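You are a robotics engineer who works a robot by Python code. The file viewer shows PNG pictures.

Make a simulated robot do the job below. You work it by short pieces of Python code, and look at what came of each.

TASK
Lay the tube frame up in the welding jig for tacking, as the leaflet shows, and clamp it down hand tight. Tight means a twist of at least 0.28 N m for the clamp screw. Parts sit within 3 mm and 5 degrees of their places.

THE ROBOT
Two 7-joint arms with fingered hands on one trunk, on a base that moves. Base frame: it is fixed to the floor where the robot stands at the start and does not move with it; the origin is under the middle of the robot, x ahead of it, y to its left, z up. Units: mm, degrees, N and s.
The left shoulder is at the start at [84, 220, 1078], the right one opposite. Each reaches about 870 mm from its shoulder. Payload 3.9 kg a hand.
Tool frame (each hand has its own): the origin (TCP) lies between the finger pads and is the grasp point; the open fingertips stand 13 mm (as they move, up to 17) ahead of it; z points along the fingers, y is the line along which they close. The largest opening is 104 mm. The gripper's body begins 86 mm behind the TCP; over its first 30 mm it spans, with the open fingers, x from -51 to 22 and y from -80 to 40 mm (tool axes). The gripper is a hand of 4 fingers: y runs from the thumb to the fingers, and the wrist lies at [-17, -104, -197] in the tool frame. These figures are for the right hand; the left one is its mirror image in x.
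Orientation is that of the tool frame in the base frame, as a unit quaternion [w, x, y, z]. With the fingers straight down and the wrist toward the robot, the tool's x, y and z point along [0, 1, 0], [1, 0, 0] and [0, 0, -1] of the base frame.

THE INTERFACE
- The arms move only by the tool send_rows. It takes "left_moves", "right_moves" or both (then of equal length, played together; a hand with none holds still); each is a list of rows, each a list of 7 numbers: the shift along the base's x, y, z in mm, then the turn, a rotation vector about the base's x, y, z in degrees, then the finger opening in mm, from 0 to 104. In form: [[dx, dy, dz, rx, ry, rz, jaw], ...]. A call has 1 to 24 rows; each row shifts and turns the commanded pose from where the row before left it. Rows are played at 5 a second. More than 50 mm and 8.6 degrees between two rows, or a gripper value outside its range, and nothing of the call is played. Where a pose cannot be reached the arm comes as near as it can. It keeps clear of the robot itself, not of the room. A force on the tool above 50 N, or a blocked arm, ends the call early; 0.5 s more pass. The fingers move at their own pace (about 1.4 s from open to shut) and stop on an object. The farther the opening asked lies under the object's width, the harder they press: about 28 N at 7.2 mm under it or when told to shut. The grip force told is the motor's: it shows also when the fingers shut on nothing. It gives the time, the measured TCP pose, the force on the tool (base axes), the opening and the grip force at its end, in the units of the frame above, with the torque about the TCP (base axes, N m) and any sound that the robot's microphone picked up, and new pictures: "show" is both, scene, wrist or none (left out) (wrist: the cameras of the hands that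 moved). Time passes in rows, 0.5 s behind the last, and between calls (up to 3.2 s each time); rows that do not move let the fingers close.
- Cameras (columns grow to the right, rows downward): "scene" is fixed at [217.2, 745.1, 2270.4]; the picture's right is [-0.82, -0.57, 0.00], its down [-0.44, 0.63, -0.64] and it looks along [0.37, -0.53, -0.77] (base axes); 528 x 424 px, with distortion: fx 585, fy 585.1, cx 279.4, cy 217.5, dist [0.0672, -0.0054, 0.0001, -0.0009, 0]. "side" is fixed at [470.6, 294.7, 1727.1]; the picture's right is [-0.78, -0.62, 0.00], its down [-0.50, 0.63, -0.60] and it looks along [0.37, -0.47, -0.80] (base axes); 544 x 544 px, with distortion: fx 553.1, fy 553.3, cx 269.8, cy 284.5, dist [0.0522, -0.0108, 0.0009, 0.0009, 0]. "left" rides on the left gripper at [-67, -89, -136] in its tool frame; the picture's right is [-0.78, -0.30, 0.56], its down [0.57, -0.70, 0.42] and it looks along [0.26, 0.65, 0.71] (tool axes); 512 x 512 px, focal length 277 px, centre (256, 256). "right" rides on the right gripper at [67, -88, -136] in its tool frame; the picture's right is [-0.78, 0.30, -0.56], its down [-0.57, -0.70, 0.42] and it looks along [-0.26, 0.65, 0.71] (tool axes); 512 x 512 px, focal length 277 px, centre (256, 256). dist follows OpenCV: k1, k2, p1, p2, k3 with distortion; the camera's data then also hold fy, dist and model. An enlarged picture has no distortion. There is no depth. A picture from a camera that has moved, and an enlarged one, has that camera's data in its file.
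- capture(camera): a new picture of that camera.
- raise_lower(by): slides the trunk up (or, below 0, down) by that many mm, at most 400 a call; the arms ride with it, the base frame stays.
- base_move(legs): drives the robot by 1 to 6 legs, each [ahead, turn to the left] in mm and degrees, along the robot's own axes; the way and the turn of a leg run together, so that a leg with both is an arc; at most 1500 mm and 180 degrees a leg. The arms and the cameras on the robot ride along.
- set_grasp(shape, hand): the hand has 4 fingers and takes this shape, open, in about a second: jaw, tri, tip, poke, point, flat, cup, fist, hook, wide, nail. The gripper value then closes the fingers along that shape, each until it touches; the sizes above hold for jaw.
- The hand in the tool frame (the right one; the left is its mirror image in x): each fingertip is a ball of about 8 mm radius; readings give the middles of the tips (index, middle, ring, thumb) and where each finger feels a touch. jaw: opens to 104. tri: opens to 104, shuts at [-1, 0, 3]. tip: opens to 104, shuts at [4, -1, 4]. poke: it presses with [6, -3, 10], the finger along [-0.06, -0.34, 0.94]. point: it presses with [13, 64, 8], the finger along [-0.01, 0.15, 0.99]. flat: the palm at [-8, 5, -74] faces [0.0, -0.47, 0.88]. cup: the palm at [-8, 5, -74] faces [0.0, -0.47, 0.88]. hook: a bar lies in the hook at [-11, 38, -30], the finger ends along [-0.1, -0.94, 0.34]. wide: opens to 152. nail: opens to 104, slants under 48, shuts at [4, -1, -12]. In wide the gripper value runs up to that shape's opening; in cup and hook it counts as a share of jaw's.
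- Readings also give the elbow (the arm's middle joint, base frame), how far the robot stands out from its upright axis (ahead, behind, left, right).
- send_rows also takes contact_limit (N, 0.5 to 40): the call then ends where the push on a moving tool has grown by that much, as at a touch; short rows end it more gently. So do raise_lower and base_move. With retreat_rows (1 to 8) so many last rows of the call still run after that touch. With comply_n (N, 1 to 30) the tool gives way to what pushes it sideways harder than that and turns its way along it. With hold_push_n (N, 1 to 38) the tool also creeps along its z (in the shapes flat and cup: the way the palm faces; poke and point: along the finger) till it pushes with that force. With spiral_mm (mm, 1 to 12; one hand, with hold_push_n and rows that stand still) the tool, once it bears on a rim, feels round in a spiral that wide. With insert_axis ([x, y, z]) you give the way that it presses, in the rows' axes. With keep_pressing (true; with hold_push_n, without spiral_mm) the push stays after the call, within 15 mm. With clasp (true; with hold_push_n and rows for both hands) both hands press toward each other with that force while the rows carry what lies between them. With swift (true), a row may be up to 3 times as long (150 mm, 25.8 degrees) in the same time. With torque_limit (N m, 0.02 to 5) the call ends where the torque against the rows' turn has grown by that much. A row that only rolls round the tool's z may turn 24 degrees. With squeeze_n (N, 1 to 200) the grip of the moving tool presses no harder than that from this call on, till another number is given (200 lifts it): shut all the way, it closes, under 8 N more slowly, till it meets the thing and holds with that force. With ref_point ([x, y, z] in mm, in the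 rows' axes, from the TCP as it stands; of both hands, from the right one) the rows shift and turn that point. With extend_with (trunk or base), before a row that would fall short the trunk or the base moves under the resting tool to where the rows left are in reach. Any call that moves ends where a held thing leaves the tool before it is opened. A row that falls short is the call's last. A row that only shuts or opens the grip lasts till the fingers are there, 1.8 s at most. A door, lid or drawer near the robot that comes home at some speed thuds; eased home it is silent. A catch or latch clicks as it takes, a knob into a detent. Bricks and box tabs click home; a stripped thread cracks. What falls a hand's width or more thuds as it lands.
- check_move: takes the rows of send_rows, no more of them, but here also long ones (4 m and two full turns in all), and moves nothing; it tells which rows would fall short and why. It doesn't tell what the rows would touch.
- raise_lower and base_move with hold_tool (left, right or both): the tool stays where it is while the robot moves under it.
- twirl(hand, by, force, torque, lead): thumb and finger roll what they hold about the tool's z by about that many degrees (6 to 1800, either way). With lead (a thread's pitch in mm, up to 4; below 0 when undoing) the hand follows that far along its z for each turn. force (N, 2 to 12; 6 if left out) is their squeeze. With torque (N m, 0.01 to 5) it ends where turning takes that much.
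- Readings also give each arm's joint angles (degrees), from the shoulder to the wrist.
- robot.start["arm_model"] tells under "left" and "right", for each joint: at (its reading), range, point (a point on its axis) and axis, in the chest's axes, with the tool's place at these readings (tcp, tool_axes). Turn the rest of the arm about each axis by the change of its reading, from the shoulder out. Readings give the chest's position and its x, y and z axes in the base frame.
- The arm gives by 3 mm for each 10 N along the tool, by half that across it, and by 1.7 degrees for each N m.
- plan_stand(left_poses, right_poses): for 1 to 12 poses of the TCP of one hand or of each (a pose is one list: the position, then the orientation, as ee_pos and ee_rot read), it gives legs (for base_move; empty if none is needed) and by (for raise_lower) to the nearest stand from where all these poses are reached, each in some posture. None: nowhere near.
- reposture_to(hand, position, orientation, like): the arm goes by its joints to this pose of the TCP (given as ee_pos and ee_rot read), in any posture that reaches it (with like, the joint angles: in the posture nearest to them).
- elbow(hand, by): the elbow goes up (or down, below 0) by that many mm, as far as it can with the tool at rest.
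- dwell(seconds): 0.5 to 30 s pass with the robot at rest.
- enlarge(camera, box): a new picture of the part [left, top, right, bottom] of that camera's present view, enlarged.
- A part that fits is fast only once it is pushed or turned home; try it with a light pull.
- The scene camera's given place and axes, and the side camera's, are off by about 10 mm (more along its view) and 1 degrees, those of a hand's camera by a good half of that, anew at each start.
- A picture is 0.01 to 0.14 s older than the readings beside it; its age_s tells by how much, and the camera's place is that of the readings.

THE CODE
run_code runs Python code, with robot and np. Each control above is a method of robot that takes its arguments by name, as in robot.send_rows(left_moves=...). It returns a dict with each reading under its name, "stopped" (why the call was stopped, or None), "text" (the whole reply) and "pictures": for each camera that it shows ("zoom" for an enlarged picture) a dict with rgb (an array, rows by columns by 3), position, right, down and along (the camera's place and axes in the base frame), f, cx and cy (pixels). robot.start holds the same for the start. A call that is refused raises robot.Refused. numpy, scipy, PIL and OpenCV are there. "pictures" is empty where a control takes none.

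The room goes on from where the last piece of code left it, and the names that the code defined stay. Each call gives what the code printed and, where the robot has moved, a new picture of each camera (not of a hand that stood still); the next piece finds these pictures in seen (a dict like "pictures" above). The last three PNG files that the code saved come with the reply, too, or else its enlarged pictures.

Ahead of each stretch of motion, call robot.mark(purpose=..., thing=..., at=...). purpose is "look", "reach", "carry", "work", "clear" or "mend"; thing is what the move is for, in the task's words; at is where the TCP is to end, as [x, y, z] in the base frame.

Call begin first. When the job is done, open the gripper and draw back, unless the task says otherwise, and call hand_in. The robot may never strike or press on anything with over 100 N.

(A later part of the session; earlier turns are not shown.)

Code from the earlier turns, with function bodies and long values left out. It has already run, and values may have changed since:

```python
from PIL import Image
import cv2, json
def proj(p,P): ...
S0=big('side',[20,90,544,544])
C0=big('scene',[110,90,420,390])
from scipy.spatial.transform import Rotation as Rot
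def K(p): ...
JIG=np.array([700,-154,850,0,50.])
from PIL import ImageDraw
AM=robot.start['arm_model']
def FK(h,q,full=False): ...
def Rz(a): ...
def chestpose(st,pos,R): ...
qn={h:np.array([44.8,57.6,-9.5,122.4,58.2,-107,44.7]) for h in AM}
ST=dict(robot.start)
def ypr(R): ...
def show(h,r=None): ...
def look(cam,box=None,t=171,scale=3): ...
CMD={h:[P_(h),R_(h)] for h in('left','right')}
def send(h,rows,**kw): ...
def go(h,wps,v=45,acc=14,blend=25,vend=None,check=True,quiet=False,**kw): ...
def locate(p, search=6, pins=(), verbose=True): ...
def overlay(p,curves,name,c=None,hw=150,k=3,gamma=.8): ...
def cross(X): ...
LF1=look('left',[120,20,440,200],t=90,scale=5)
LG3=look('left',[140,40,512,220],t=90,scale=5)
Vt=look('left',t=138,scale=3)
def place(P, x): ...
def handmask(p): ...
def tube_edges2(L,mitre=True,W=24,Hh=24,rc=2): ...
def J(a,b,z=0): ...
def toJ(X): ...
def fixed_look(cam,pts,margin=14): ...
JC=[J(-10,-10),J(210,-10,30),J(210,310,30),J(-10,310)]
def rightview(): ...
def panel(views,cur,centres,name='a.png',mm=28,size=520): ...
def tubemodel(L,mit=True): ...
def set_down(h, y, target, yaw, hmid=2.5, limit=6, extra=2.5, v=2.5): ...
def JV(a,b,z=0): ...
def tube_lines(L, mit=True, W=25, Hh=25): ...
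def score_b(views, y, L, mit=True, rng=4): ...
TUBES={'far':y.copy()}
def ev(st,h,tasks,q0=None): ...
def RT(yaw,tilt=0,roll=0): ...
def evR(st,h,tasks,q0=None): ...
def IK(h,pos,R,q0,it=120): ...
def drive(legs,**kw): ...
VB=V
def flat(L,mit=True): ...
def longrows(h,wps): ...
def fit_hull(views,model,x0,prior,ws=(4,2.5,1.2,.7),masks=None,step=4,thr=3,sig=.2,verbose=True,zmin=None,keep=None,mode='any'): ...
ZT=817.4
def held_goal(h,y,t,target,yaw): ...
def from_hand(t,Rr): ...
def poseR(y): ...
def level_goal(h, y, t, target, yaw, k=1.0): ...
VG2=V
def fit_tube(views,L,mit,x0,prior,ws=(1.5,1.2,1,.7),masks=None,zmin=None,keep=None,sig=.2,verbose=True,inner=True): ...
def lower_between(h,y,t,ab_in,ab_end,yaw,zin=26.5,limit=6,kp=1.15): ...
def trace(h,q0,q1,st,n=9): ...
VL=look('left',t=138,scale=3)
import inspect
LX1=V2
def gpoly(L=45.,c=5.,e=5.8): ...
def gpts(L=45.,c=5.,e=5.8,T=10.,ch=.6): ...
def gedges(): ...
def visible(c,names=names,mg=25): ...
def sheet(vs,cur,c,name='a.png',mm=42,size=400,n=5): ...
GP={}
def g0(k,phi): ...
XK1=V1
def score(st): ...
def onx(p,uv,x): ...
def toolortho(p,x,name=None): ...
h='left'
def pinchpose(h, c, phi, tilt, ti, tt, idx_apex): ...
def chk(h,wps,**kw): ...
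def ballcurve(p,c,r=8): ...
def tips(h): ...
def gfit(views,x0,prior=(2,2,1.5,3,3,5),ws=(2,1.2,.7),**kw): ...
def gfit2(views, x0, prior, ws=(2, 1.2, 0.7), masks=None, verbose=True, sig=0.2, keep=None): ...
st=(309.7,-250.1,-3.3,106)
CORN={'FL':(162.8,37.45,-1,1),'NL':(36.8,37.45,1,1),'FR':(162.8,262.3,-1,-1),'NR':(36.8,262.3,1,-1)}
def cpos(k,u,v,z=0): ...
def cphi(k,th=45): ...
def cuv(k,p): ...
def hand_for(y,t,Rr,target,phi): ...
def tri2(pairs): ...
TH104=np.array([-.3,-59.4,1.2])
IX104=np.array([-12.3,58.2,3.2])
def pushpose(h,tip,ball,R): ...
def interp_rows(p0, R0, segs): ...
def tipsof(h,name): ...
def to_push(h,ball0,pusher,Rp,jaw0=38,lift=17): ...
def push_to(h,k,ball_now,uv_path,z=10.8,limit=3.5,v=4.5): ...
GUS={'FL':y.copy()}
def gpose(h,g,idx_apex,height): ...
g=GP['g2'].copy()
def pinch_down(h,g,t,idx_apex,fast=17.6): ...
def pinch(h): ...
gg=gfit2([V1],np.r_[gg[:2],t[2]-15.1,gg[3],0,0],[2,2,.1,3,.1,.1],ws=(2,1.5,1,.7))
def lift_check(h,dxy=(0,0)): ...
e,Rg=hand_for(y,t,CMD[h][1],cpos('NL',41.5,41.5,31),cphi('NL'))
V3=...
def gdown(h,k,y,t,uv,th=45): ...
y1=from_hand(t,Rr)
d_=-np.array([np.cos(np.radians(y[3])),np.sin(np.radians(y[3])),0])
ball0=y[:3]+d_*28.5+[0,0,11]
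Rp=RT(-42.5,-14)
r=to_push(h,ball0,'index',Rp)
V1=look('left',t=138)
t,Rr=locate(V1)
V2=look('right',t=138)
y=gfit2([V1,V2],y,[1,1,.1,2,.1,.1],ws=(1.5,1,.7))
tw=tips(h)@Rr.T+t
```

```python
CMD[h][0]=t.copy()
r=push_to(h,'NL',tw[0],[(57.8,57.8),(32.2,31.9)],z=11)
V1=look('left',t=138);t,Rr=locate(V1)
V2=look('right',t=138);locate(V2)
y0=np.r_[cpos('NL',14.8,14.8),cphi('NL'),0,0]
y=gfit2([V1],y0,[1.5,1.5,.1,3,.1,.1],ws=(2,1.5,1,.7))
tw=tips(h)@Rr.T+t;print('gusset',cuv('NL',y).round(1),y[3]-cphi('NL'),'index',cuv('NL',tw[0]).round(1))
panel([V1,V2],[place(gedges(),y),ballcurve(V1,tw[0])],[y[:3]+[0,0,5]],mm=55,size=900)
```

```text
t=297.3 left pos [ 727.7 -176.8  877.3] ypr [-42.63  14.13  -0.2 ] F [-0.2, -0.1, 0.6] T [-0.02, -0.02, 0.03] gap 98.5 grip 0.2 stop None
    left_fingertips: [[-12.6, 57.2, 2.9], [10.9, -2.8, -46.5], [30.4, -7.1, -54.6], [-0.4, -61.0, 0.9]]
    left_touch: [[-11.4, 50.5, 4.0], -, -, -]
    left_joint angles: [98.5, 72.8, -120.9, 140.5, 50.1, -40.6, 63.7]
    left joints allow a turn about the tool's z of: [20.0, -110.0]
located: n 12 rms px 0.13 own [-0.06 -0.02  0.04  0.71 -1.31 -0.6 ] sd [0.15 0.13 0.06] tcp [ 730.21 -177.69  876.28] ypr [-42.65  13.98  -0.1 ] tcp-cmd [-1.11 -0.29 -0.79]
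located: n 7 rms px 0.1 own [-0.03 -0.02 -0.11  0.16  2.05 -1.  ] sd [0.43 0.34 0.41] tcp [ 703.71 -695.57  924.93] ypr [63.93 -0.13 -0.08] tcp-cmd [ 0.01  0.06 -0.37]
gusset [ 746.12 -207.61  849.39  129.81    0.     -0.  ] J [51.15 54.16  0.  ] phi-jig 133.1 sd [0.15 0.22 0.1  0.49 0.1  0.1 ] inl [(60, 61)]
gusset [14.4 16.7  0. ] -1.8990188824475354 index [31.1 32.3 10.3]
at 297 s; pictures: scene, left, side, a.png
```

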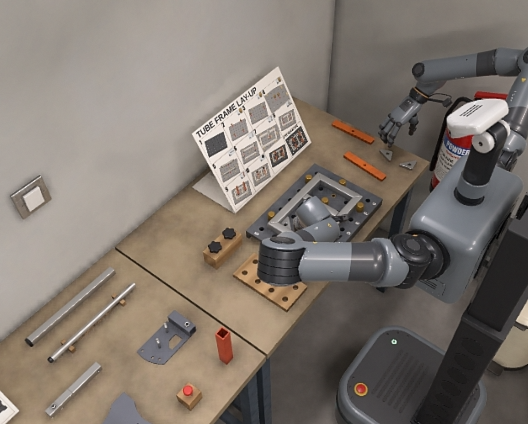

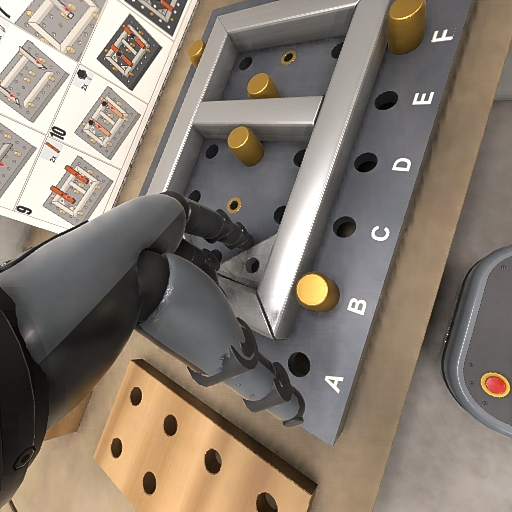

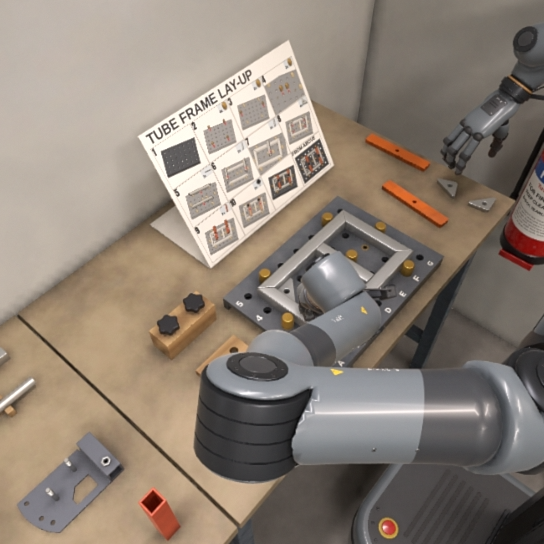

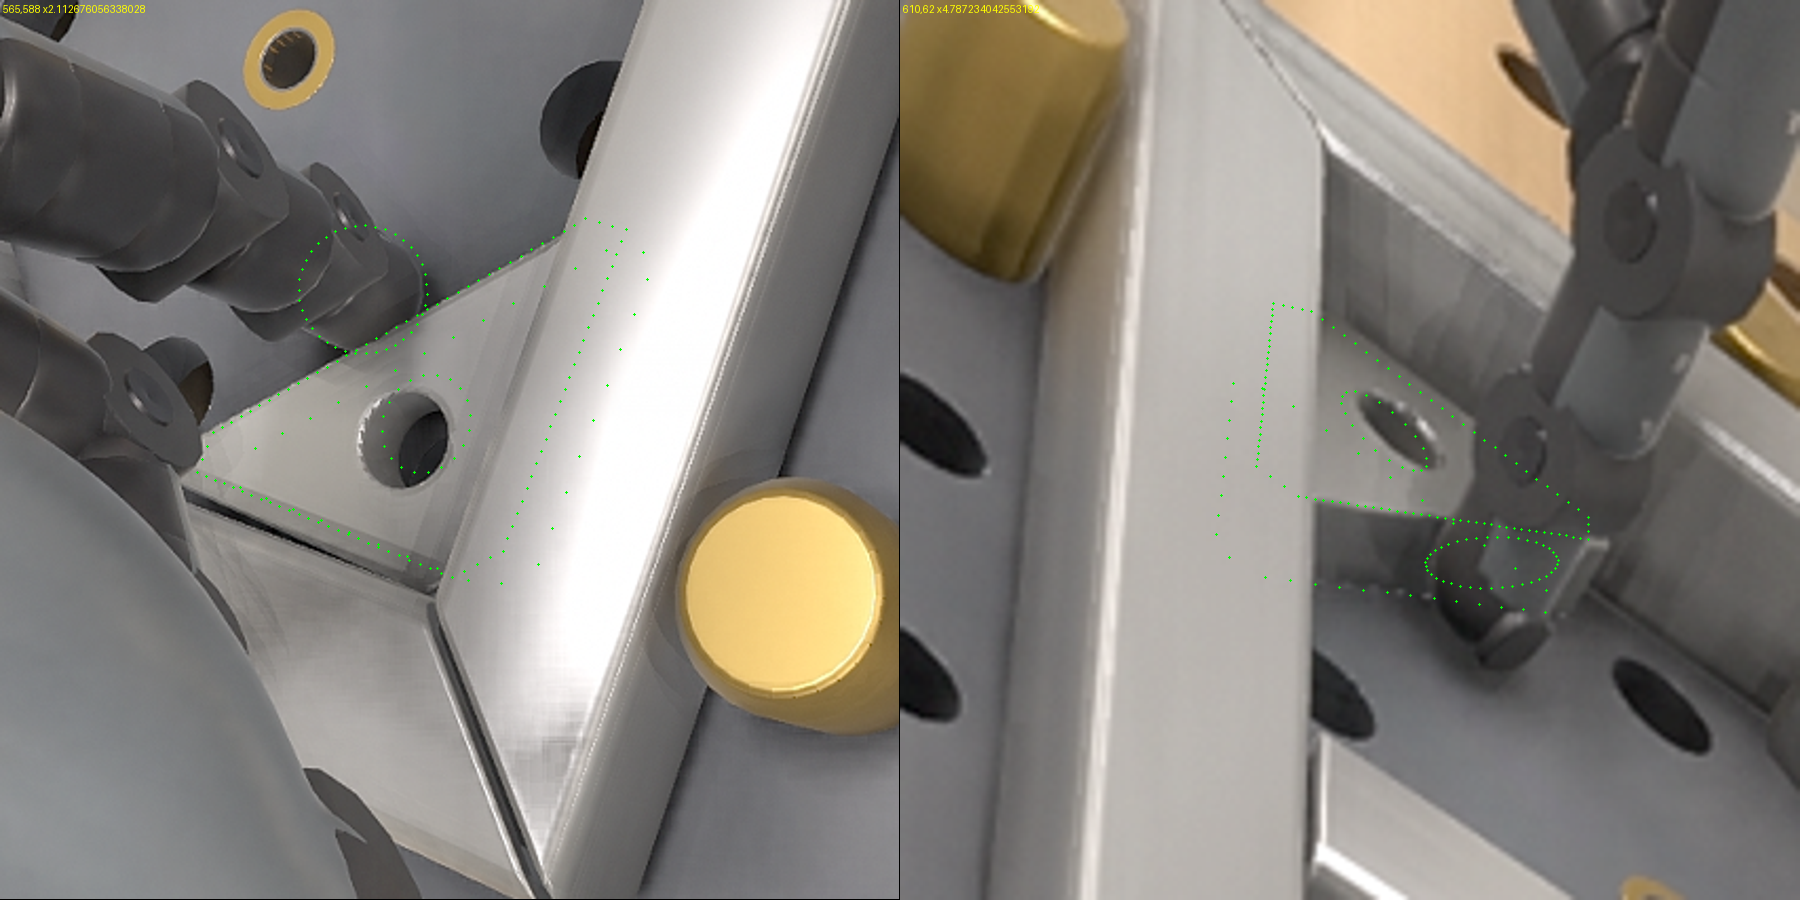

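```python
def hidden(X,q,hmax=25.5):
    X=np.asarray(X);c=q['position'];out=np.zeros(len(X),bool)
    for z in np.arange(2,hmax+.1,1.5):
        zz=JIG[2]+z;s=(zz-X[:,2])/(c[2]-X[:,2]);Pp=X+(c-X)*s[:,None];ok=s>0
        d=(Pp-np.array(JIG[:3]))@Rz(JIG[3]);a,b=d[:,0],-d[:,1]
        m=.7 if z>12 else -1.5
        fr=(a>12)&(a<188)&(b>12)&(b<288)&~((a>36.8+m)&(a<162.8-m)&(b>37.4+m)&(b<262.3-m))
        cr=(a>37)&(a<163)&(b>162-m)&(b<188+m)
        pin=np.zeros(len(X),bool)
        for pa,pb in [(100,150),(100,200),(100,0),(100,300),(0,50),(0,250),(200,50),(200,250)]: pin|=np.hypot(a-pa,b-pb)<13
        out|=ok&(fr|cr|pin)
    return out
src=inspect.getsource(gfit2).replace("def gfit2","def gfit3").replace("            Xl=np.concatenate(Xl);","""            aa=np.linspace(0,6.283,40,endpoint=False);Un=np.c_[np.cos(aa),np.sin(aa)];nr=(Un@(cl[:2]/np.linalg.norm(cl[:2])))>.15
            Xl.append(np.c_[[-2.1,0]+6.2*Un,np.full(40,9.8)][nr]);Tl.append(np.c_[-Un[:,1],Un[:,0],0*aa][nr])
            Xl.append(np.c_[[-2.1,0]+6.2*Un,np.full(40,9.6)][~nr]);Tl.append(np.c_[-Un[:,1],Un[:,0],0*aa][~nr])
            Xl=np.concatenate(Xl);""").replace("if keep is not None: ok&=keep(X,q)","ok&=~hidden(X,q)\n            if keep is not None: ok&=keep(X,q)")
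exec(src)
def gedges():
    P=gpoly(45.2,4.8,5.5)
    dens=np.concatenate([np.linspace(P[i],P[(i+1)%6],max(2,int(np.linalg.norm(P[i]-P[(i+1)%6])/1.5)),endpoint=False) for i in range(6)])
    a=np.linspace(0,6.283,20,endpoint=False)
    return np.r_[np.c_[dens,np.full(len(dens),9.7)],np.c_[dens[::3],np.zeros(len(dens[::3]))],np.c_[-2.1+6.2*np.cos(a),6.2*np.sin(a),np.full(20,9.8)]]
y=gfit3([V1,V2],np.r_[cpos('NL',15.5,14.8),cphi('NL')-1.5,0,0],[1.5,1.5,.1,3,.1,.1],ws=(1.5,1,.7));print(cuv('NL',y),y[3]-cphi('NL'))
yf=gfit3([V2,V3],GUS['FL'],[1.5,1.5,.1,3,.1,.1],ws=(1.5,1,.7));print(cuv('FL',yf),yf[3]-cphi('FL'))
panel([V1,V2],[place(gedges(),y)],[y[:3]+[0,0,5]],mm=55,size=900)
```

```text
gusset [ 749.24 -204.66  849.4   130.9    -0.02   -0.02] J [54.1  51.04  0.01] phi-jig 134.2 sd [0.22 0.25 0.08 0.43 0.1  0.1 ] inl [(15, 15), (84, 109)]
[17.29992216 13.59017107  0.00739715] -0.8120594661813527
gusset [ 843.04 -210.83  849.38   41.75   -0.09    0.01] J [148.09  51.82  -0.01] phi-jig 45.0 sd [0.07 0.09 0.05 0.23 0.1  0.09] inl [(114, 190), (115, 116)]
[14.70964172 14.36945301 -0.01248537] 0.03995525950440282
at 297 s; pictures: a.png
```

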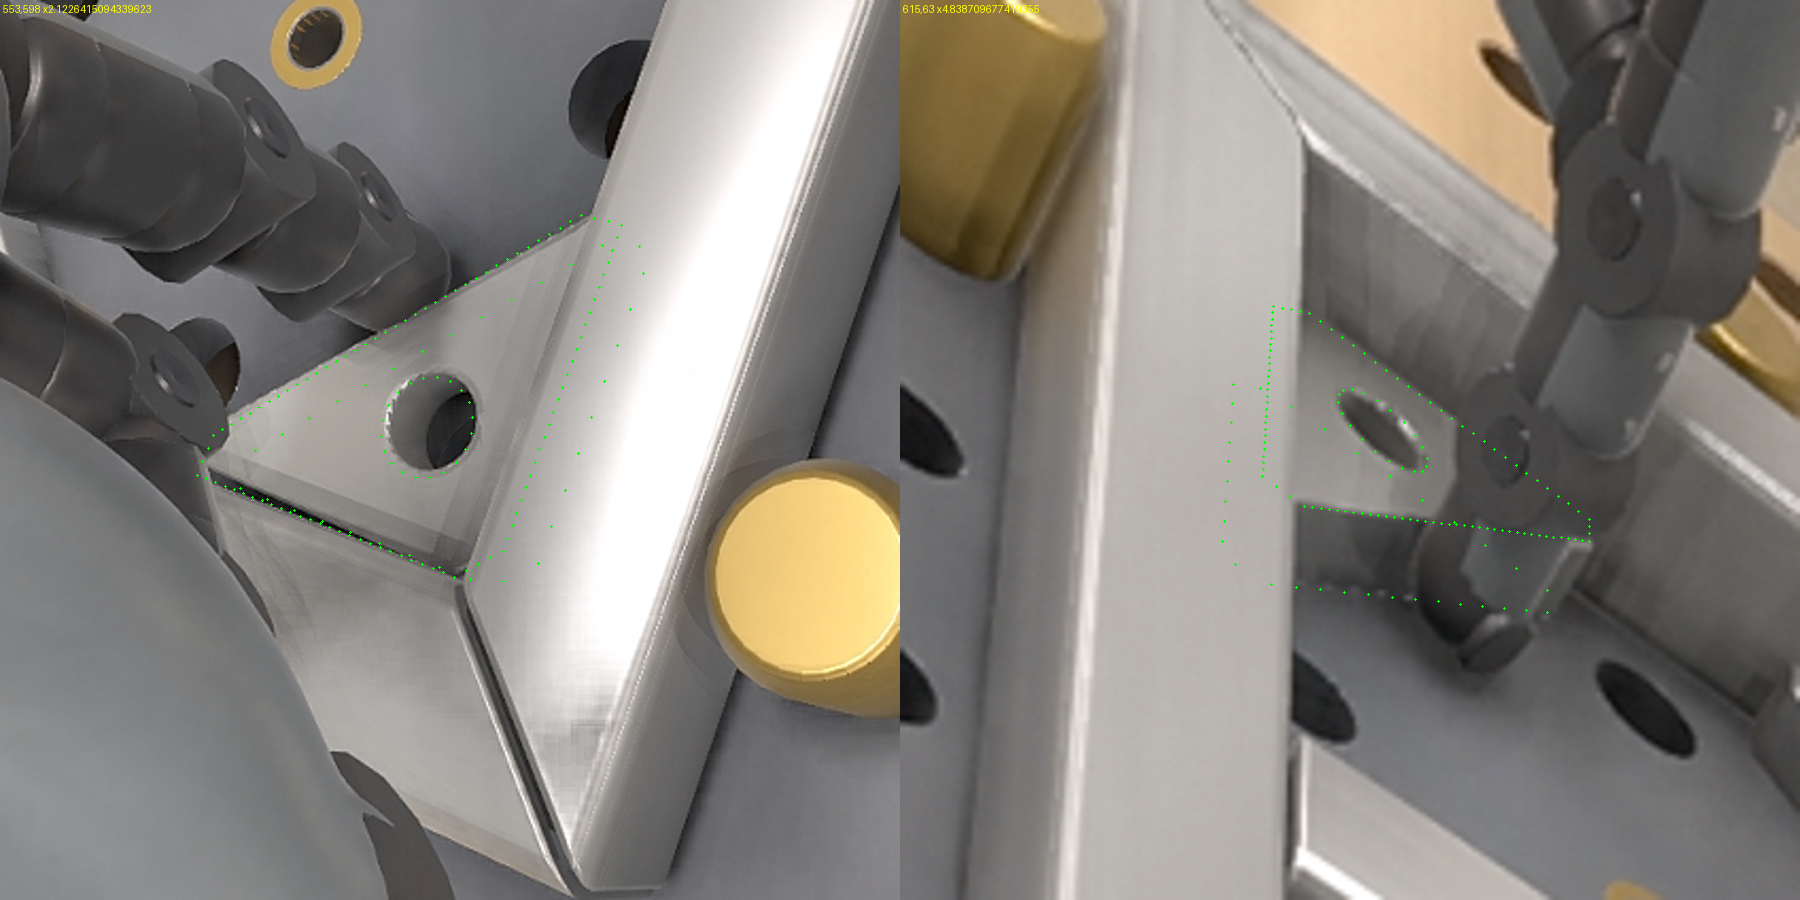

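```python
y=gfit3([V1],np.r_[cpos('NL',16.5,14.6),cphi('NL')-1.5,0,0],[1.5,1.5,.1,3,.1,.1],ws=(1.5,1,.7),masks=[None]);print(cuv('NL',y),y[3]-cphi('NL'))
Vv=V1
def uvimg(p,k,z,name,u0=-8,u1=62,s=12):
    q=K(p);us=np.arange(u0,u1,1/s);U,Vg=np.meshgrid(us,us);a,b,sa,sb=CORN[k]
    X=np.array(JIG[:3])+np.stack([a+sa*U,-(b+sb*Vg),np.full_like(U,z)],-1)@Rz(JIG[3]).T
    uv=proj(q,X).astype(np.float32);im=Image.fromarray((255*(cv2.remap(p['rgb'],uv[...,0],uv[...,1],cv2.INTER_CUBIC)/255.)**.7).astype(np.uint8));d=ImageDraw.Draw(im)
    for u in range(0,u1,10):
        d.text(((u-u0)*s,2),'u%d'%u,fill=(0,255,255));d.text((2,(u-u0)*s),'v%d'%u,fill=(0,255,255))
        for v in range(0,u1,10): a_,b_=(u-u0)*s,(v-u0)*s;d.line([a_-4,b_,a_+4,b_],fill=(0,255,255));d.line([a_,b_-4,a_,b_+4],fill=(0,255,255))
    P=np.array([[4.8,0],[45.2,0],[45.2,5.5],[5.5,45.2],[0,45.2],[0,4.8],[4.8,0]])
    d.line([tuple((p_-u0)*s) for p_ in P],fill=(255,0,0));d.ellipse([(15.4-6.2-u0)*s]*2+[(15.4+6.2-u0)*s]*2,outline=(255,0,0))
    if name: im.save(name)
    return im
W=Image.new('RGB',(1680,840));W.paste(uvimg(V1,'NL',9.8,None),(0,0));W.paste(uvimg(V3,'FL',9.8,None),(840,0));W.save('a.png')
```

```text
gusset [ 749.07 -205.35  849.4   129.52    0.01   -0.01] J [53.97 51.75  0.01] phi-jig 132.8 sd [0.14 0.09 0.1  0.31 0.1  0.1 ] inl [(107, 108)]
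[17.16531883 14.29508311  0.01374996] -2.185584432577514
at 297 s; pictures: a.png
```

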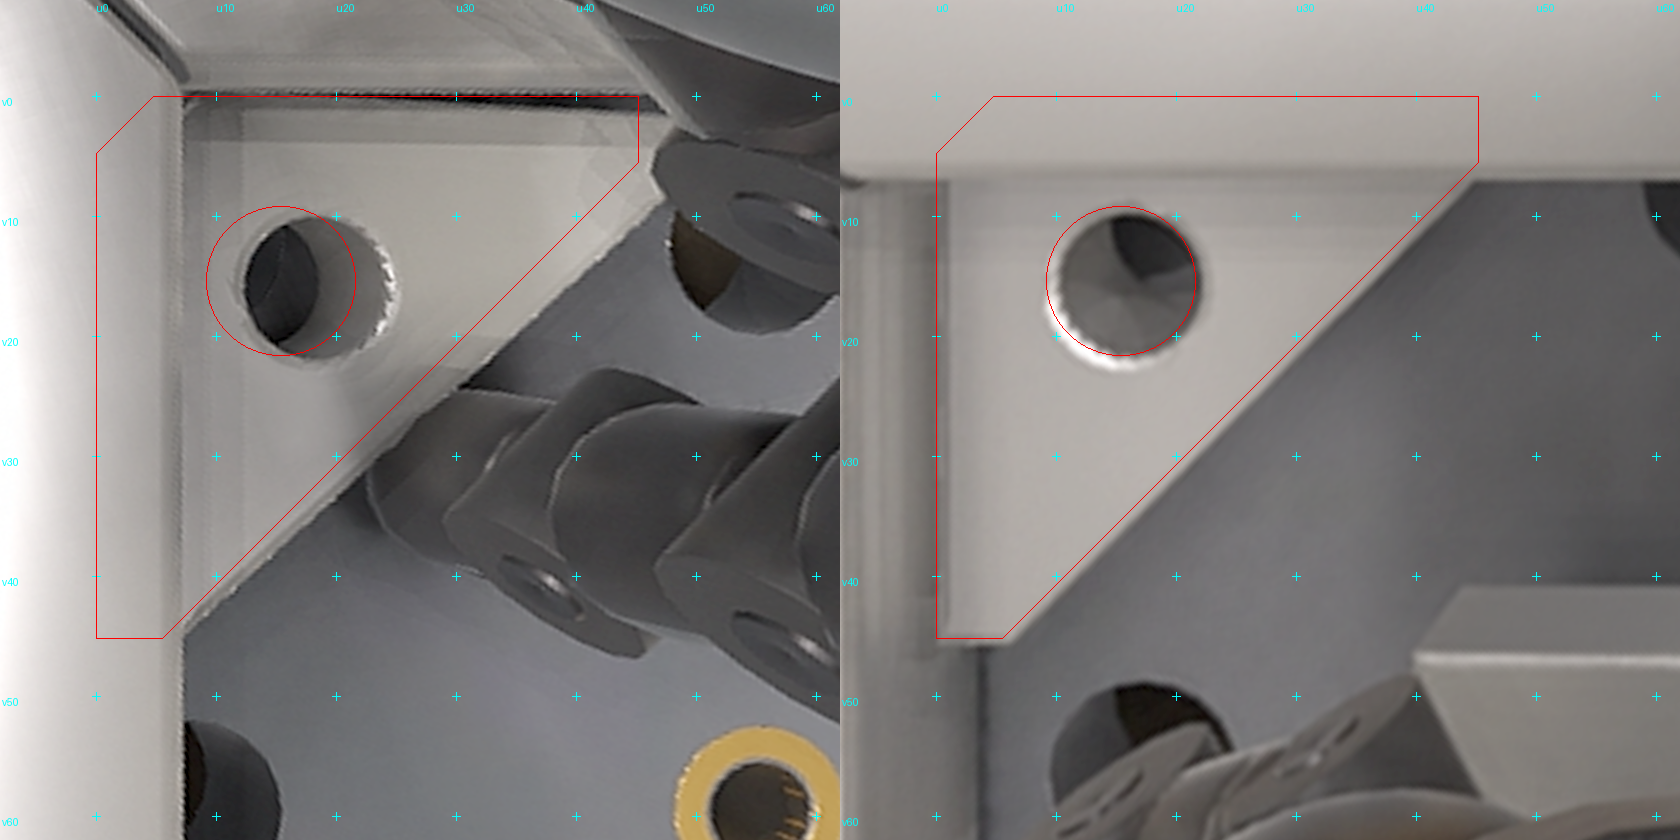

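```python
d=cpos('NL',-2.7,-.2)-cpos('NL',0,0)
r=send(h,[[*(d*f),0,0,0,104] for f in (.35,.35,.3)],contact_limit=3.5);show(h,r)
V1=look('left',t=138);t,Rr=locate(V1)
y=gfit3([V1],np.r_[cpos('NL',15,14.3),cphi('NL')-1,0,0],[1.5,1.5,.1,3,.1,.1],ws=(2,1.5,1,.7),masks=[None]);print(cuv('NL',y),y[3]-cphi('NL'))
uvimg(V1,'NL',9.8,'a.png')
```

```text
t=298.4 left pos [ 726.4 -176.6  878.5] ypr [-42.63  14.13  -0.2 ] F [1.0, -0.5, -0.7] T [-0.04, 0.0, 0.01] gap 97.0 grip 0.0 stop None
    left_fingertips: [[-11.7, 57.0, 2.9], [10.9, -2.8, -46.5], [30.4, -7.1, -54.6], [-0.4, -61.0, 0.9]]
    left_touch: [[-11.6, 51.2, 3.9], -, -, -]
    left_joint angles: [98.5, 73.1, -120.9, 140.9, 50.0, -40.7, 63.7]
    left joints allow a turn about the tool's z of: [20.0, -110.0]
located: n 11 rms px 0.62 own [-0.16 -0.08  0.14 -0.03 -2.21  1.29] sd [0.2  0.17 0.09] tcp [ 730.33 -178.67  877.03] ypr [-42.64  14.07  -0.03] tcp-cmd [ 1.69 -1.63 -0.04]
gusset [ 746.4  -204.63  849.39  131.84    0.      0.  ] J [51.26 51.18 -0.  ] phi-jig 135.1 sd [0.13 0.11 0.1  0.33 0.1  0.1 ] inl [(80, 80)]
[14.46281739 13.72565555 -0.00420545] 0.13416308184531545
at 299 s; pictures: scene, side, a.png
```

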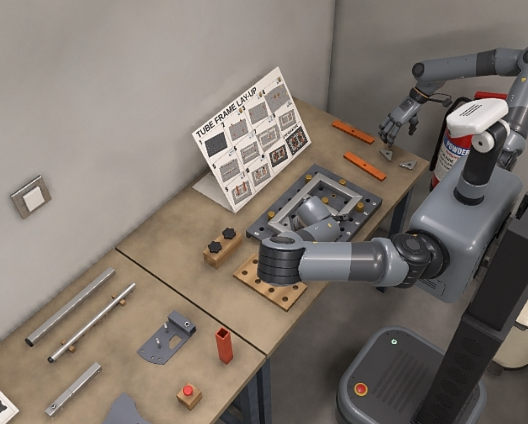

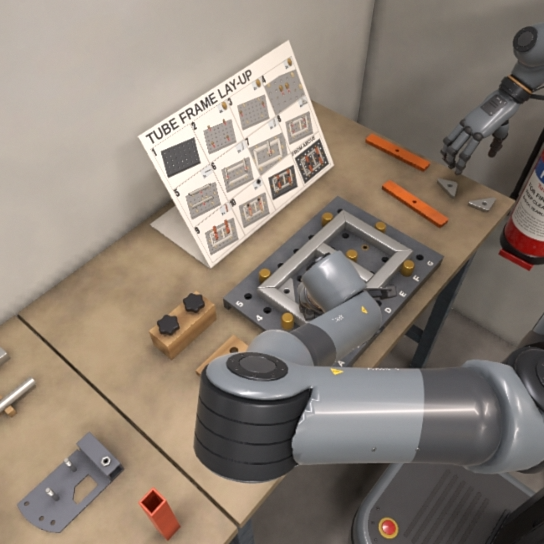

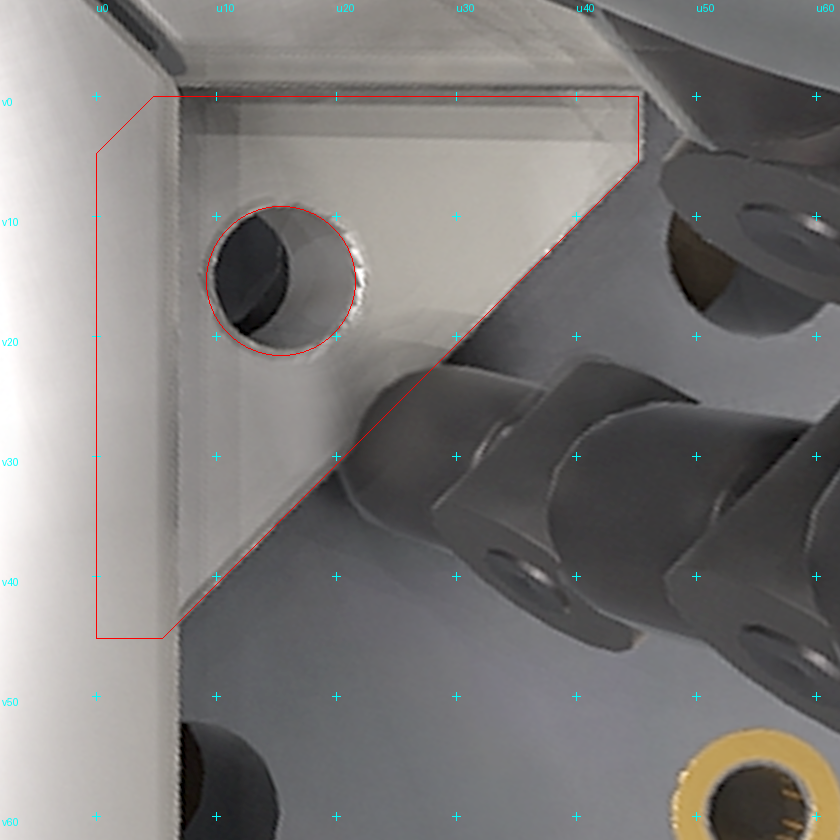

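```python
GUS['NL']=y.copy()
h='left';c,R0_=CMD[h][0].copy(),CMD[h][1].copy()
robot.mark(purpose='clear',thing='gusset 2',at=[935,-55,945])
back=cpos('NL',1,1)-cpos('NL',0,0)
wps=[(c+back*3+[0,0,7],R0_,104),(c+back*8+[10,0,40],RT(-46,-10),100),(np.array([850,-120,940.]),RT(-72,-2),70),(np.array([935,-55,945.]),RT(-103),52)]
r=go(h,wps,v=40,acc=10,blend=12)
LW=look('left',t=138);t,Rr=locate(LW);CMD[h]=[t.copy(),Rr.copy()]
V3=fixed_look('side',JC)
for k in ('FL','NL'):
    GUS[k]=gfit3([V3,V2],GUS[k],[1.5,1.5,.1,3,.1,.1],ws=(1.5,1,.7)) if k=='FL' else gfit3([V3],GUS[k],[1.5,1.5,.1,3,.1,.1],ws=(1.5,1,.7));print(k,cuv(k,GUS[k]).round(1))
TUBES['A']=fit_tube([V3,LW],174,True,TUBES['A'],[2,2,.3,1.5,.3,.3],ws=(1.5,1,.7),zmin=JIG[2]+12)
Image.fromarray(V3['rgb']).save('a.png')
print(ST['right_joint angles'],ST['right_elbow'])
```

```text
t=302.0 left pos [931.  -53.5 944.1] ypr [-103.33    0.07   -0.35] F [-0.2, 0.2, 0.0] T [-0.02, 0.01, -0.02] gap 49.5 grip 0.0 stop None
    left_fingertips: [[-9.8, 30.5, 4.1], [11.5, -4.0, -46.3], [30.4, -7.1, -54.6], [0.3, -33.9, 3.2]]
    left_joint angles: [85.8, 62.9, -89.7, 72.5, 141.2, -72.7, -84.9]
    left joints allow a turn about the tool's z of: [110.0, -60.0]
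located: n 18 rms px 0.09 own [-0.09 -0.13 -0.15 -0.64  2.85 -1.45] sd [0.24 0.24 0.14] tcp [933.18 -54.34 943.94] ypr [-103.46   -0.04   -0.18] tcp-cmd [-1.82  0.66 -1.06]
gusset [ 842.86 -211.47  849.52   40.79   -0.06   -0.03] J [147.96  52.47   0.13] phi-jig 44.1 sd [0.07 0.09 0.05 0.23 0.1  0.09] inl [(118, 118), (112, 191)]
FL [14.8 15.   0.1]
gusset [ 746.48 -204.37  849.38  131.85   -0.01    0.  ] J [51.32 50.91 -0.01] phi-jig 135.1 sd [0.12 0.12 0.1  0.39 0.1  0.1 ] inl [(80, 80)]
NL [14.5 13.5 -0. ]
tube J [100.35  24.78   0.82] yaw 88.86 roll,pitch [0.12 0.89] sd [0.12 0.2  0.17 0.12 0.27 0.14] inl [(66, 124), (67, 108)] cost 34.5
[-0.6, 120.1, -22.6, 108.3, 158.1, -50.4, -86.6] [382.8, -736.3, 1313.5]
at 302 s; pictures: scene, left, side, a.png
```

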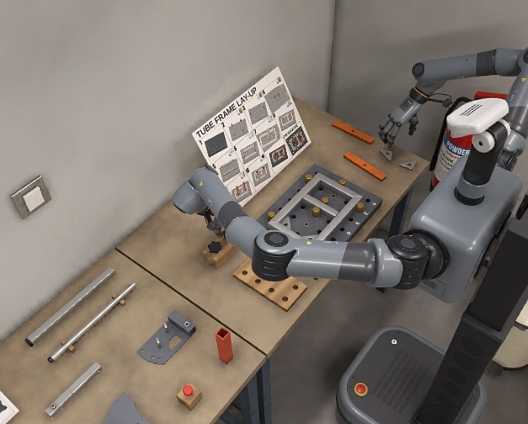

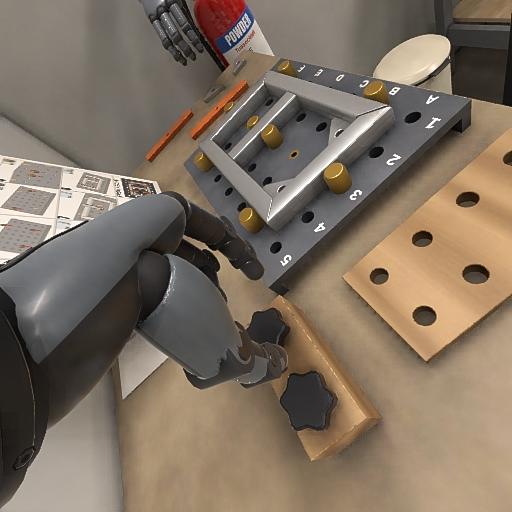

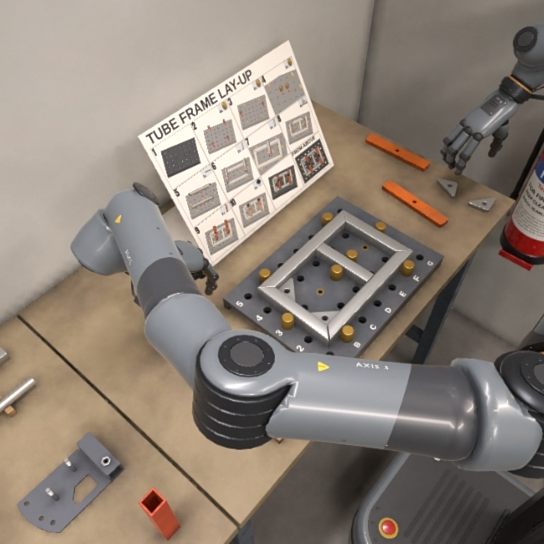

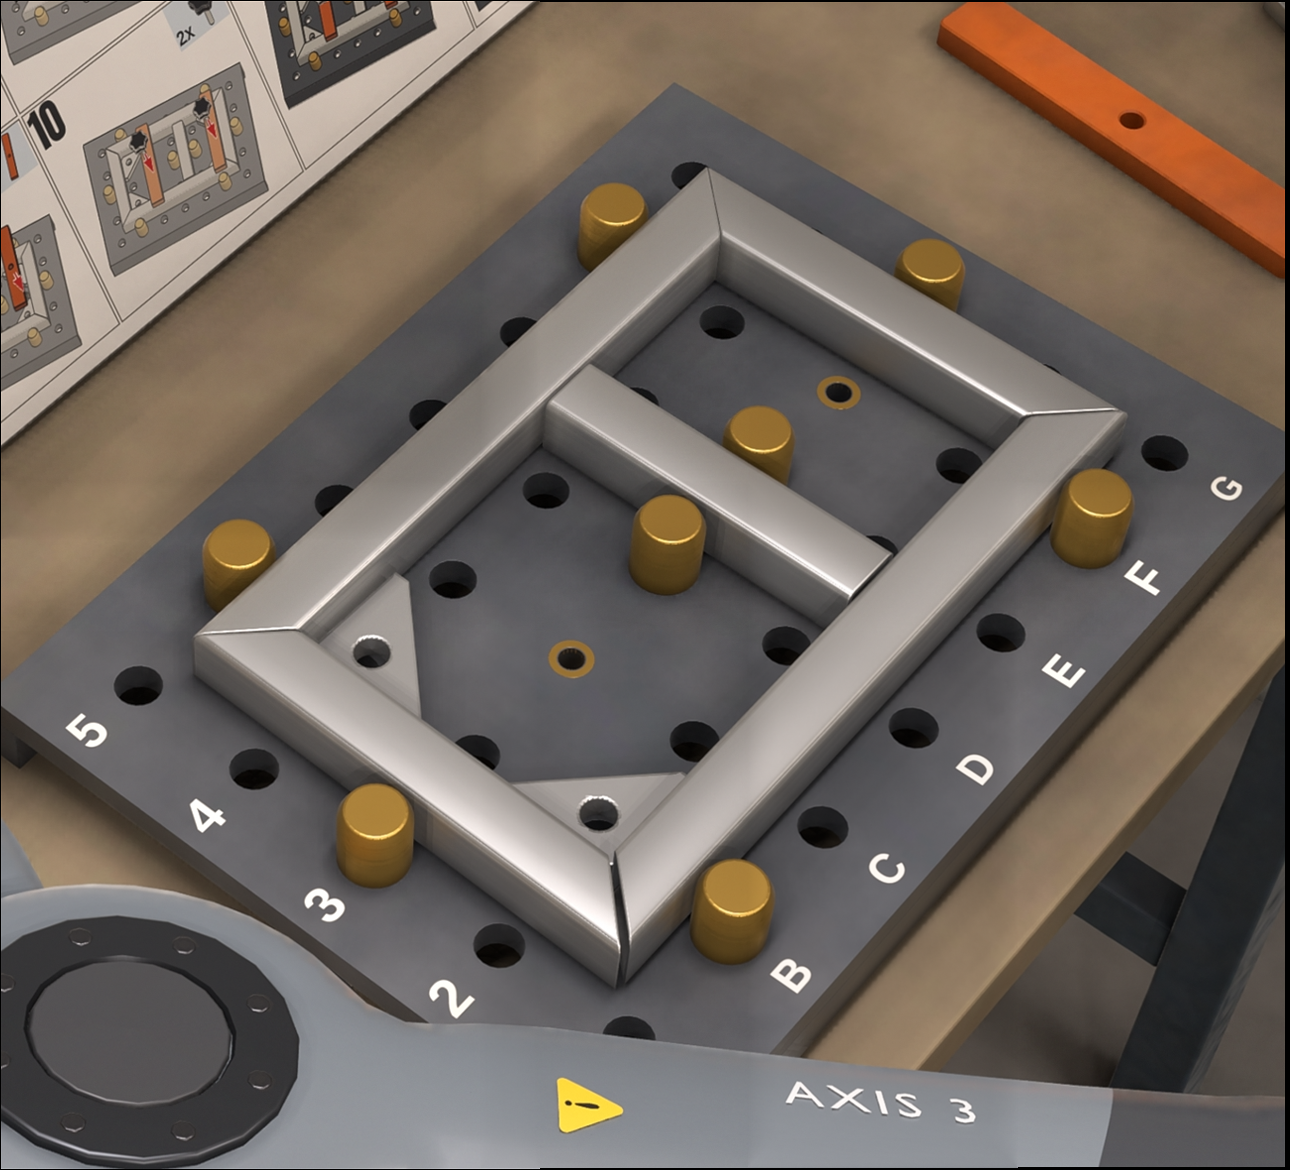

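```python
TUBES['A']=fit_tube([V3,LW],174,True,np.r_[J(100.2,24.6,0),JIG[3]+89,0,0],[2,2,1,1.5,1,1],ws=(2.5,1.5,1,.7),zmin=JIG[2]+12)
TUBES['G']=fit_tube([V3,V2],174,True,TUBES['G'],[2,2,.3,1.5,.3,.3],ws=(1.5,1,.7),zmin=JIG[2]+12)
def fingerfoot(h,ti,tt):
    s=1 if h=='left' else -1
    a=np.linspace(0,6.283,24,endpoint=False);C=np.c_[np.cos(a),np.sin(a)]
    def rect(x,y0,y1,w): 
        u=np.linspace(0,1,8)[:,None];P=np.array([[x-w,y0],[x+w,y0],[x+w,y1],[x-w,y1]]);return np.concatenate([P[i]*(1-u)+P[(i+1)%4]*u for i in range(4)])
    F=np.r_[[-8.6,ti]+8*C,rect(-8.6,ti-2,ti+13.5,9.5),[0,tt]+8*C,[0,tt-6.2]+8.8*C,rect(0,tt-14.8,tt-3.4,11)]
    return F*[s,1]
def cellclear(k,h,idx_apex,x,other=False,detail=False):
    u,v,th=x;phi=cphi(k,th);g=np.r_[cpos(k,u,v),phi]
    e,R=gpose(h,g,idx_apex,15)
    F=np.r_[fingerfoot(h,25,-27.6),fingerfoot(h,21,-24)];Wf=e+np.c_[F,np.zeros(len(F))]@R.T
    Wg=place(gedges()[:-20],g);out=[]
    for Wp in (Wf,Wg):
        d=(Wp-np.array(JIG[:3]))@Rz(JIG[3]);a,b=d[:,0],-d[:,1]
        out+=[(a-36.8).min(),(162.8-a).min(),(262.3-b).min(),(b-187.8).min(),(np.hypot(a-100,b-200)-12).min()]
        if other: out.append((((a-36.8) if k=='FR' else (162.8-a))+(262.3-b)-52).min()/2**.5)
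    return np.array(out) if detail else min(out)
from scipy.optimize import minimize
BEST={}
for k in ('NR','FR'):
    for ia in (False,True):
        best=None
        for th0 in (15,25,32):
            s=minimize(lambda x:-cellclear(k,'right',ia,x,True),[42,28,th0],method='Nelder-Mead',options=dict(xatol=.05,fatol=.02,initial_simplex=np.array([[42,28,th0],[45,28,th0],[42,31,th0],[42,28,th0+4]],float)))
            if best is None or s.fun<best.fun: best=s
        BEST[k,ia]=best.x;g=np.r_[cpos(k,*best.x[:2]),cphi(k,best.x[2])]
        print(k,'index on apex' if ia else 'thumb on apex',best.x.round(1),'clear',round(-best.fun,1),cellclear(k,'right',ia,best.x,True,True).round(1),'yaw',ypr(gpose('right',g,ia,15)[1])[0].round())
```

```text
tube J [99.85 23.6   0.47] yaw 88.73 roll,pitch [-1.12 -0.29] sd [0.09 0.17 0.16 0.1  0.44 0.14] inl [(139, 153), (117, 144)] cost 20.3
tube J [100.63 274.89  -0.15] yaw -90.39 roll,pitch [-0.13 -0.05] sd [0.11 0.09 0.05 0.07 0.26 0.06] inl [(153, 171), (104, 105)] cost 9.2
NR thumb on apex [44.5 27.8 24.1] clear 3.0 [ 3.  41.6  3.  23.5  3.  15.7 28.3 55.3  3.6 12.5  3.   6.3] yaw 11.0
NR index on apex [45.7 26.6 25. ] clear 2.8 [ 6.  38.8  2.8 22.6  2.8 12.3 29.5 53.8  2.8 13.8  2.8  4.5] yaw -168.0
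FR thumb on apex [44.3 29.  21.9] clear 1.4 [40.5  1.4  1.4 20.2  1.4 18.9 56.2 28.   3.9 11.3  1.4  7.2] yaw 145.0
FR index on apex [44.6 27.  21.6] clear 1.8 [38.4  3.4  1.8 20.2  1.8 15.5 56.  28.2  1.8 13.3  1.8  5.7] yaw -35.0
at 302 s; pictures: none, as the robot has not moved
```

```python
def simjoints(h,q0,poses,st=st):
    q=np.array(q0,float);rg=np.array(AM[h]['range']);out=[]
    p0,R0=FK(h,q)[:2]
    for name,pos,R in poses:
        p1,R1=chestpose(st,pos,R);n=int(max(np.linalg.norm(p1-p0)/8,np.degrees(np.linalg.norm(Rot.from_matrix(R1@R0.T).as_rotvec()))/2,2));rv=Rot.from_matrix(R1@R0.T).as_rotvec();mj6=999;mm=999
        for i in range(1,n+1):
            pt=p0+(p1-p0)*i/n;Rt_=Rot.from_rotvec(rv*i/n).as_matrix()@R0
            for it in range(6):
                p,Rc,P,A=FK(h,q,True);e=np.r_[pt-p,200*Rot.from_matrix(Rt_@Rc.T).as_rotvec()]
                J_=np.r_[np.cross(A,p-P).T,200*A.T];mg=np.minimum(q-rg[:,0],rg[:,1]-q);Wd=np.diag(np.clip(mg/12,.02,1))
                q=np.clip(q+np.degrees(Wd@J_.T@np.linalg.solve(J_@Wd@J_.T+25*np.eye(6),e)),rg[:,0]+.5,rg[:,1]-.5)
            mj6=min(mj6,abs(q[5]));mm=min(mm,np.minimum(q-rg[:,0],rg[:,1]-q).min())
        el=(Rz(st[2])@FK(h,q,True)[2][3]+[st[0],st[1],1071+st[3]]).round()
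        print(name,q.round().astype(int),'err',round(np.linalg.norm(e),1),'min|J6|',round(mj6),'margin',round(mm),'elbow',el);p0,R0=p1,R1
    return q
print('test left');simjoints('left',[61.8,73.5,-67.4,134.4,86.6,-46.3,-6.6],[('a',np.array([758,-60,925.]),RT(-55)),('b',np.array([755,80,857.]),RT(-36))])
h='right'
gN=np.r_[cpos('NR',*BEST['NR',False][:2]),cphi('NR',BEST['NR',False][2])];gF=np.r_[cpos('FR',*BEST['FR',True][:2]),cphi('FR',BEST['FR',True][2])]
for k in ('g3','g4'): GP[k][2]=ZT
RIX,RTH=IX104*[-1,1,1],TH104*[-1,1,1]
PO=[('g3',*gpose(h,GP['g3'],False,15)),('up',np.array([745,-600,915.]),RT(40)),('NRh',*gpose(h,gN,False,46)),('NR',*gpose(h,gN,False,15)),
 ('push0',pushpose(h,RIX,cpos('NR',70,39,11),RT(18,-14)),RT(18,-14)),('push1',pushpose(h,RIX,cpos('NR',32,32,11),RT(18,-14)),RT(18,-14)),
 ('up',np.array([720,-520,925.]),RT(50)),('g4h',*gpose(h,GP['g4'],True,60)),('g4',*gpose(h,GP['g4'],True,15)),('up',np.array([700,-620,915.]),RT(80)),('mid',np.array([780,-480,920.]),RT(15)),('FRh',*gpose(h,gF,True,46)),('FR',*gpose(h,gF,True,15)),
 ('push0',pushpose(h,RTH,cpos('FR',70,39,11),RT(-30,15)),RT(-30,15)),('push1',pushpose(h,RTH,cpos('FR',32,32,11),RT(-30,15)),RT(-30,15)),('up',np.array([800,-500,925.]),RT(30)),('b1',np.array([773,-603,836.]),RT(82)),('B1',J(100,100,45),RT(87)),('b2',np.array([890,-726,836.]),RT(87)),('B2',J(100,250,45),RT(87))]
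print('high elbow');simjoints(h,ST['right_joint angles'],PO)
ql,_,_=IK(h,*chestpose(st,*CMD[h]),qn[h],it=200);print('low elbow',ql.round());_=simjoints(h,ql,PO)
```

```text
test left
a [ 50 105 -67 143  86 -30   1] err 0.0 min|J6| 30 margin 1 elbow [ 460.  242. 1256.]
b [ 40 114 -77 134  77 -12   6] err 0.0 min|J6| 12 margin 2 elbow [ 421.  241. 1277.]
high elbow
g3 [  1  96 -24 103 128 -44 -66] err 0.0 min|J6| 44 margin 8 elbow [ 379. -767. 1195.]
up [  2 115 -21 129 115 -25 -23] err 0.0 min|J6| 25 margin 15 elbow [ 379. -745. 1290.]
NRh [ 22  59 -47 139  23 -76  59] err 0.0 min|J6| 23 margin 3 elbow [ 466. -712. 1034.]
NR [ 20  58 -50 136  19 -72  59] err 0.0 min|J6| 72 margin 6 elbow [ 458. -709. 1025.]
push0 [ 27  61 -46 136  44 -81  49] err 0.0 min|J6| 73 margin 7 elbow [ 482. -716. 1054.]
push1 [ 21  65 -44 143  42 -80  51] err 0.0 min|J6| 80 margin 1 elbow [ 454. -730. 1060.]
up [ -9  62   5 139  76 -71 -15] err 0.0 min|J6| 71 margin 0 elbow [ 345. -732. 1040.]
g4h [  -1   70    2  106  107 -112 -109] err 0.0 min|J6| 72 margin 3 elbow [ 377. -750. 1079.]
g4 [  -1   66   -2  103  100 -110 -112] err 0.0 min|J6| 110 margin 3 elbow [ 379. -741. 1057.]
up [ -8  63  14 119 102 -90 -60] err 0.0 min|J6| 90 margin 5 elbow [ 351. -737. 1049.]
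mid [  6  54 -18 138  37 -77  32] err 0.0 min|J6| 70 margin 6 elbow [ 407. -706. 1002.]
FRh [  23   28  -45  122   -1 -112   81] err 0.0 min|J6| 78 margin 3 elbow [ 502. -592.  944.]
FR [  21   29  -47  120   -3 -107   83] err 0.0 min|J6| 107 margin 5 elbow [ 490. -596.  940.]
push0 [ 23  34 -53 119 -14 -99  84] err 0.0 min|J6| 99 margin 9 elbow [ 492. -619.  954.]
push1 [ 26  34 -51 113 -11 -95  83] err 0.0 min|J6| 95 margin 17 elbow [ 509. -615.  961.]
up [ 14  75 -23 132  62 -57  20] err 0.0 min|J6| 57 margin 11 elbow [ 420. -754. 1104.]
b1 [ 15  71 -21 102 106 -72 -69] err 0.0 min|J6| 52 margin 13 elbow [ 429. -747. 1088.]
B1 [ 44  40 -48 113  76 -70 -24] err 0.0 min|J6| 69 margin 26 elbow [ 579. -628. 1034.]
b2 [  62   44  -32   17   93  -96 -110] err 3.4 min|J6| 70 margin 15 elbow [ 623. -629. 1124.]
B2 [122 -22 146 118 110  97  23] err 75.3 min|J6| 9 margin 0 elbow [ 605. -286. 1256.]
low elbow [-18.  72.  22. 112. 107. -80. -58.]
g3 [-11  67   6 104  97 -67 -54] err 0.0 min|J6| 67 margin 33 elbow [ 340. -743. 1065.]
up [-15  72  10 129  83 -60 -15] err 0.0 min|J6| 60 margin 15 elbow [ 331. -753. 1094.]
NRh [ 15  50 -40 138  20 -81  50] err 0.0 min|J6| 57 margin 4 elbow [ 449. -685.  990.]
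NR [ 13  49 -43 135  16 -76  51] err 0.0 min|J6| 76 margin 7 elbow [ 438. -684.  985.]
push0 [ 20  52 -38 135  39 -88  42] err 0.0 min|J6| 78 margin 8 elbow [ 467. -692. 1006.]
push1 [ 13  55 -37 142  37 -88  44] err 0.0 min|J6| 88 margin 2 elbow [ 437. -704. 1008.]
up [ -9  59   5 139  75 -73 -15] err 0.0 min|J6| 73 margin 0 elbow [ 345. -726. 1030.]
g4h [  -1   69    3  106  106 -113 -109] err 0.0 min|J6| 74 margin 2 elbow [ 377. -749. 1076.]
g4 [  -1   65   -1  103  100 -111 -112] err 0.0 min|J6| 111 margin 3 elbow [ 378. -739. 1053.]
up [ -7  61  15 119 100 -92 -59] err 0.0 min|J6| 92 margin 5 elbow [ 353. -733. 1041.]
mid [  5  51 -17 137  36 -79  30] err 0.0 min|J6| 72 margin 6 elbow [ 406. -698.  993.]
FRh [  23   26  -45  122   -3 -112   80] err 0.0 min|J6| 80 margin 3 elbow [ 499. -585.  939.]
FR [  20   27  -47  119   -5 -107   81] err 0.0 min|J6| 107 margin 5 elbow [ 486. -590.  935.]
push0 [ 21  33 -52 119 -15 -99  83] err 0.0 min|J6| 99 margin 9 elbow [ 488. -614.  949.]
push1 [ 25  33 -50 113 -12 -95  82] err 0.0 min|J6| 95 margin 17 elbow [ 506. -610.  956.]
up [ 12  73 -21 132  61 -59  19] err 0.0 min|J6| 59 margin 11 elbow [ 419. -750. 1091.]
b1 [ 14  70 -19 102 104 -74 -68] err 0.0 min|J6| 54 margin 13 elbow [ 427. -745. 1079.]
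B1 [ 43  39 -47 113  75 -72 -24] err 0.0 min|J6| 70 margin 27 elbow [ 577. -624. 1028.]
b2 [  62   44  -32   17   92  -96 -110] err 3.4 min|J6| 72 margin 15 elbow [ 623. -629. 1124.]
B2 [ 57  74 -64 119 108 -52 -44] err 0.0 min|J6| 52 margin 0 elbow [ 528. -727. 1171.]
at 302 s; pictures: none, as the robot has not moved
```

```python
EXP=[[440,-1000,700],[660,-780,700],[440,-780,1120],[660,-1000,1120],[440,-1000,1120],[660,-780,1120]]
EC=fixed_look('scene',EXP)
a=np.linspace(0,6.283,60)[:,None]
cur=[np.array([542,-905,z])+75*np.c_[np.cos(a),np.sin(a),0*a] for z in (800,900)]+[np.linspace([542,-905,800],[542,-905,1100],7)]
W=Image.new('RGB',(2100,700))
for i,p in enumerate([C0,LW,XK1 if False else LX1]):
    q=K(p);c=np.array([542,-905,950.]);hw=int(230*q['f']/((c-q['position'])@q['along']));W.paste(overlay(p,cur,None,c=c,hw=hw,k=350/hw,gamma=.7),(700*i,0))
W.save('a.png')
print(visible([542,-905,1000.],mg=20))
VXh=[p for p in (LF1,LG3,Vt,VL,VB,VG2)]
sheet(VXh,cur,[542,-905,950.],name='b.png',mm=230,size=600,n=3)
```

```text
[]
Traceback (most recent call last):
  File "code137", line 11, in <module>
    sheet(VXh,cur,[542,-905,950.],name='b.png',mm=230,size=600,n=3)
    ~~~~~^^^^^^^^^^^^^^^^^^^^^^^^^^^^^^^^^^^^^^^^^^^^^^^^^^^^^^^^^^
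  File "code85", line 17, in sheet
    q=K(p);hw=int(mm*q['f']/((np.array(c)-q['position'])@q['along']));ims.append(overlay(p,cur,None,c=c,hw=hw,k=size/2/hw,gamma=.8))
                                                                                 ~~~~~~~^^^^^^^^^^^^^^^^^^^^^^^^^^^^^^^^^^^^^^^^^^^
  File "code23", line 27, in overlay
    im=Image.fromarray(np.clip((p['rgb']/255.)**gamma*255,0,255).astype(np.uint8)).crop((u-hw,v-hw,u+hw,v+hw)).resize((int(2*hw*k),int(2*hw*k)),Image.BICUBIC);d=ImageDraw.Draw(im)
       ~~~~~~~~~~~~~~~~~~~~~~~~~~~~~~~~~~~~~~~~~~~~~~~~~~~~~~~~~~~~~~~~~~~~~~~~~~~~~~~~^^^^^^^^^^^^^^^^^^^^^^^
ValueError: Coordinate 'right' is less than 'left'
at 302 s; pictures: none, as the robot has not moved
```

```python
vs=[C0,EC,S0,LW,LX1,VL]
sheet(vs,cur,[542,-905,950.],name='a.png',mm=230,size=640,n=3)
```

```text
at 302 s; pictures: a.png
```

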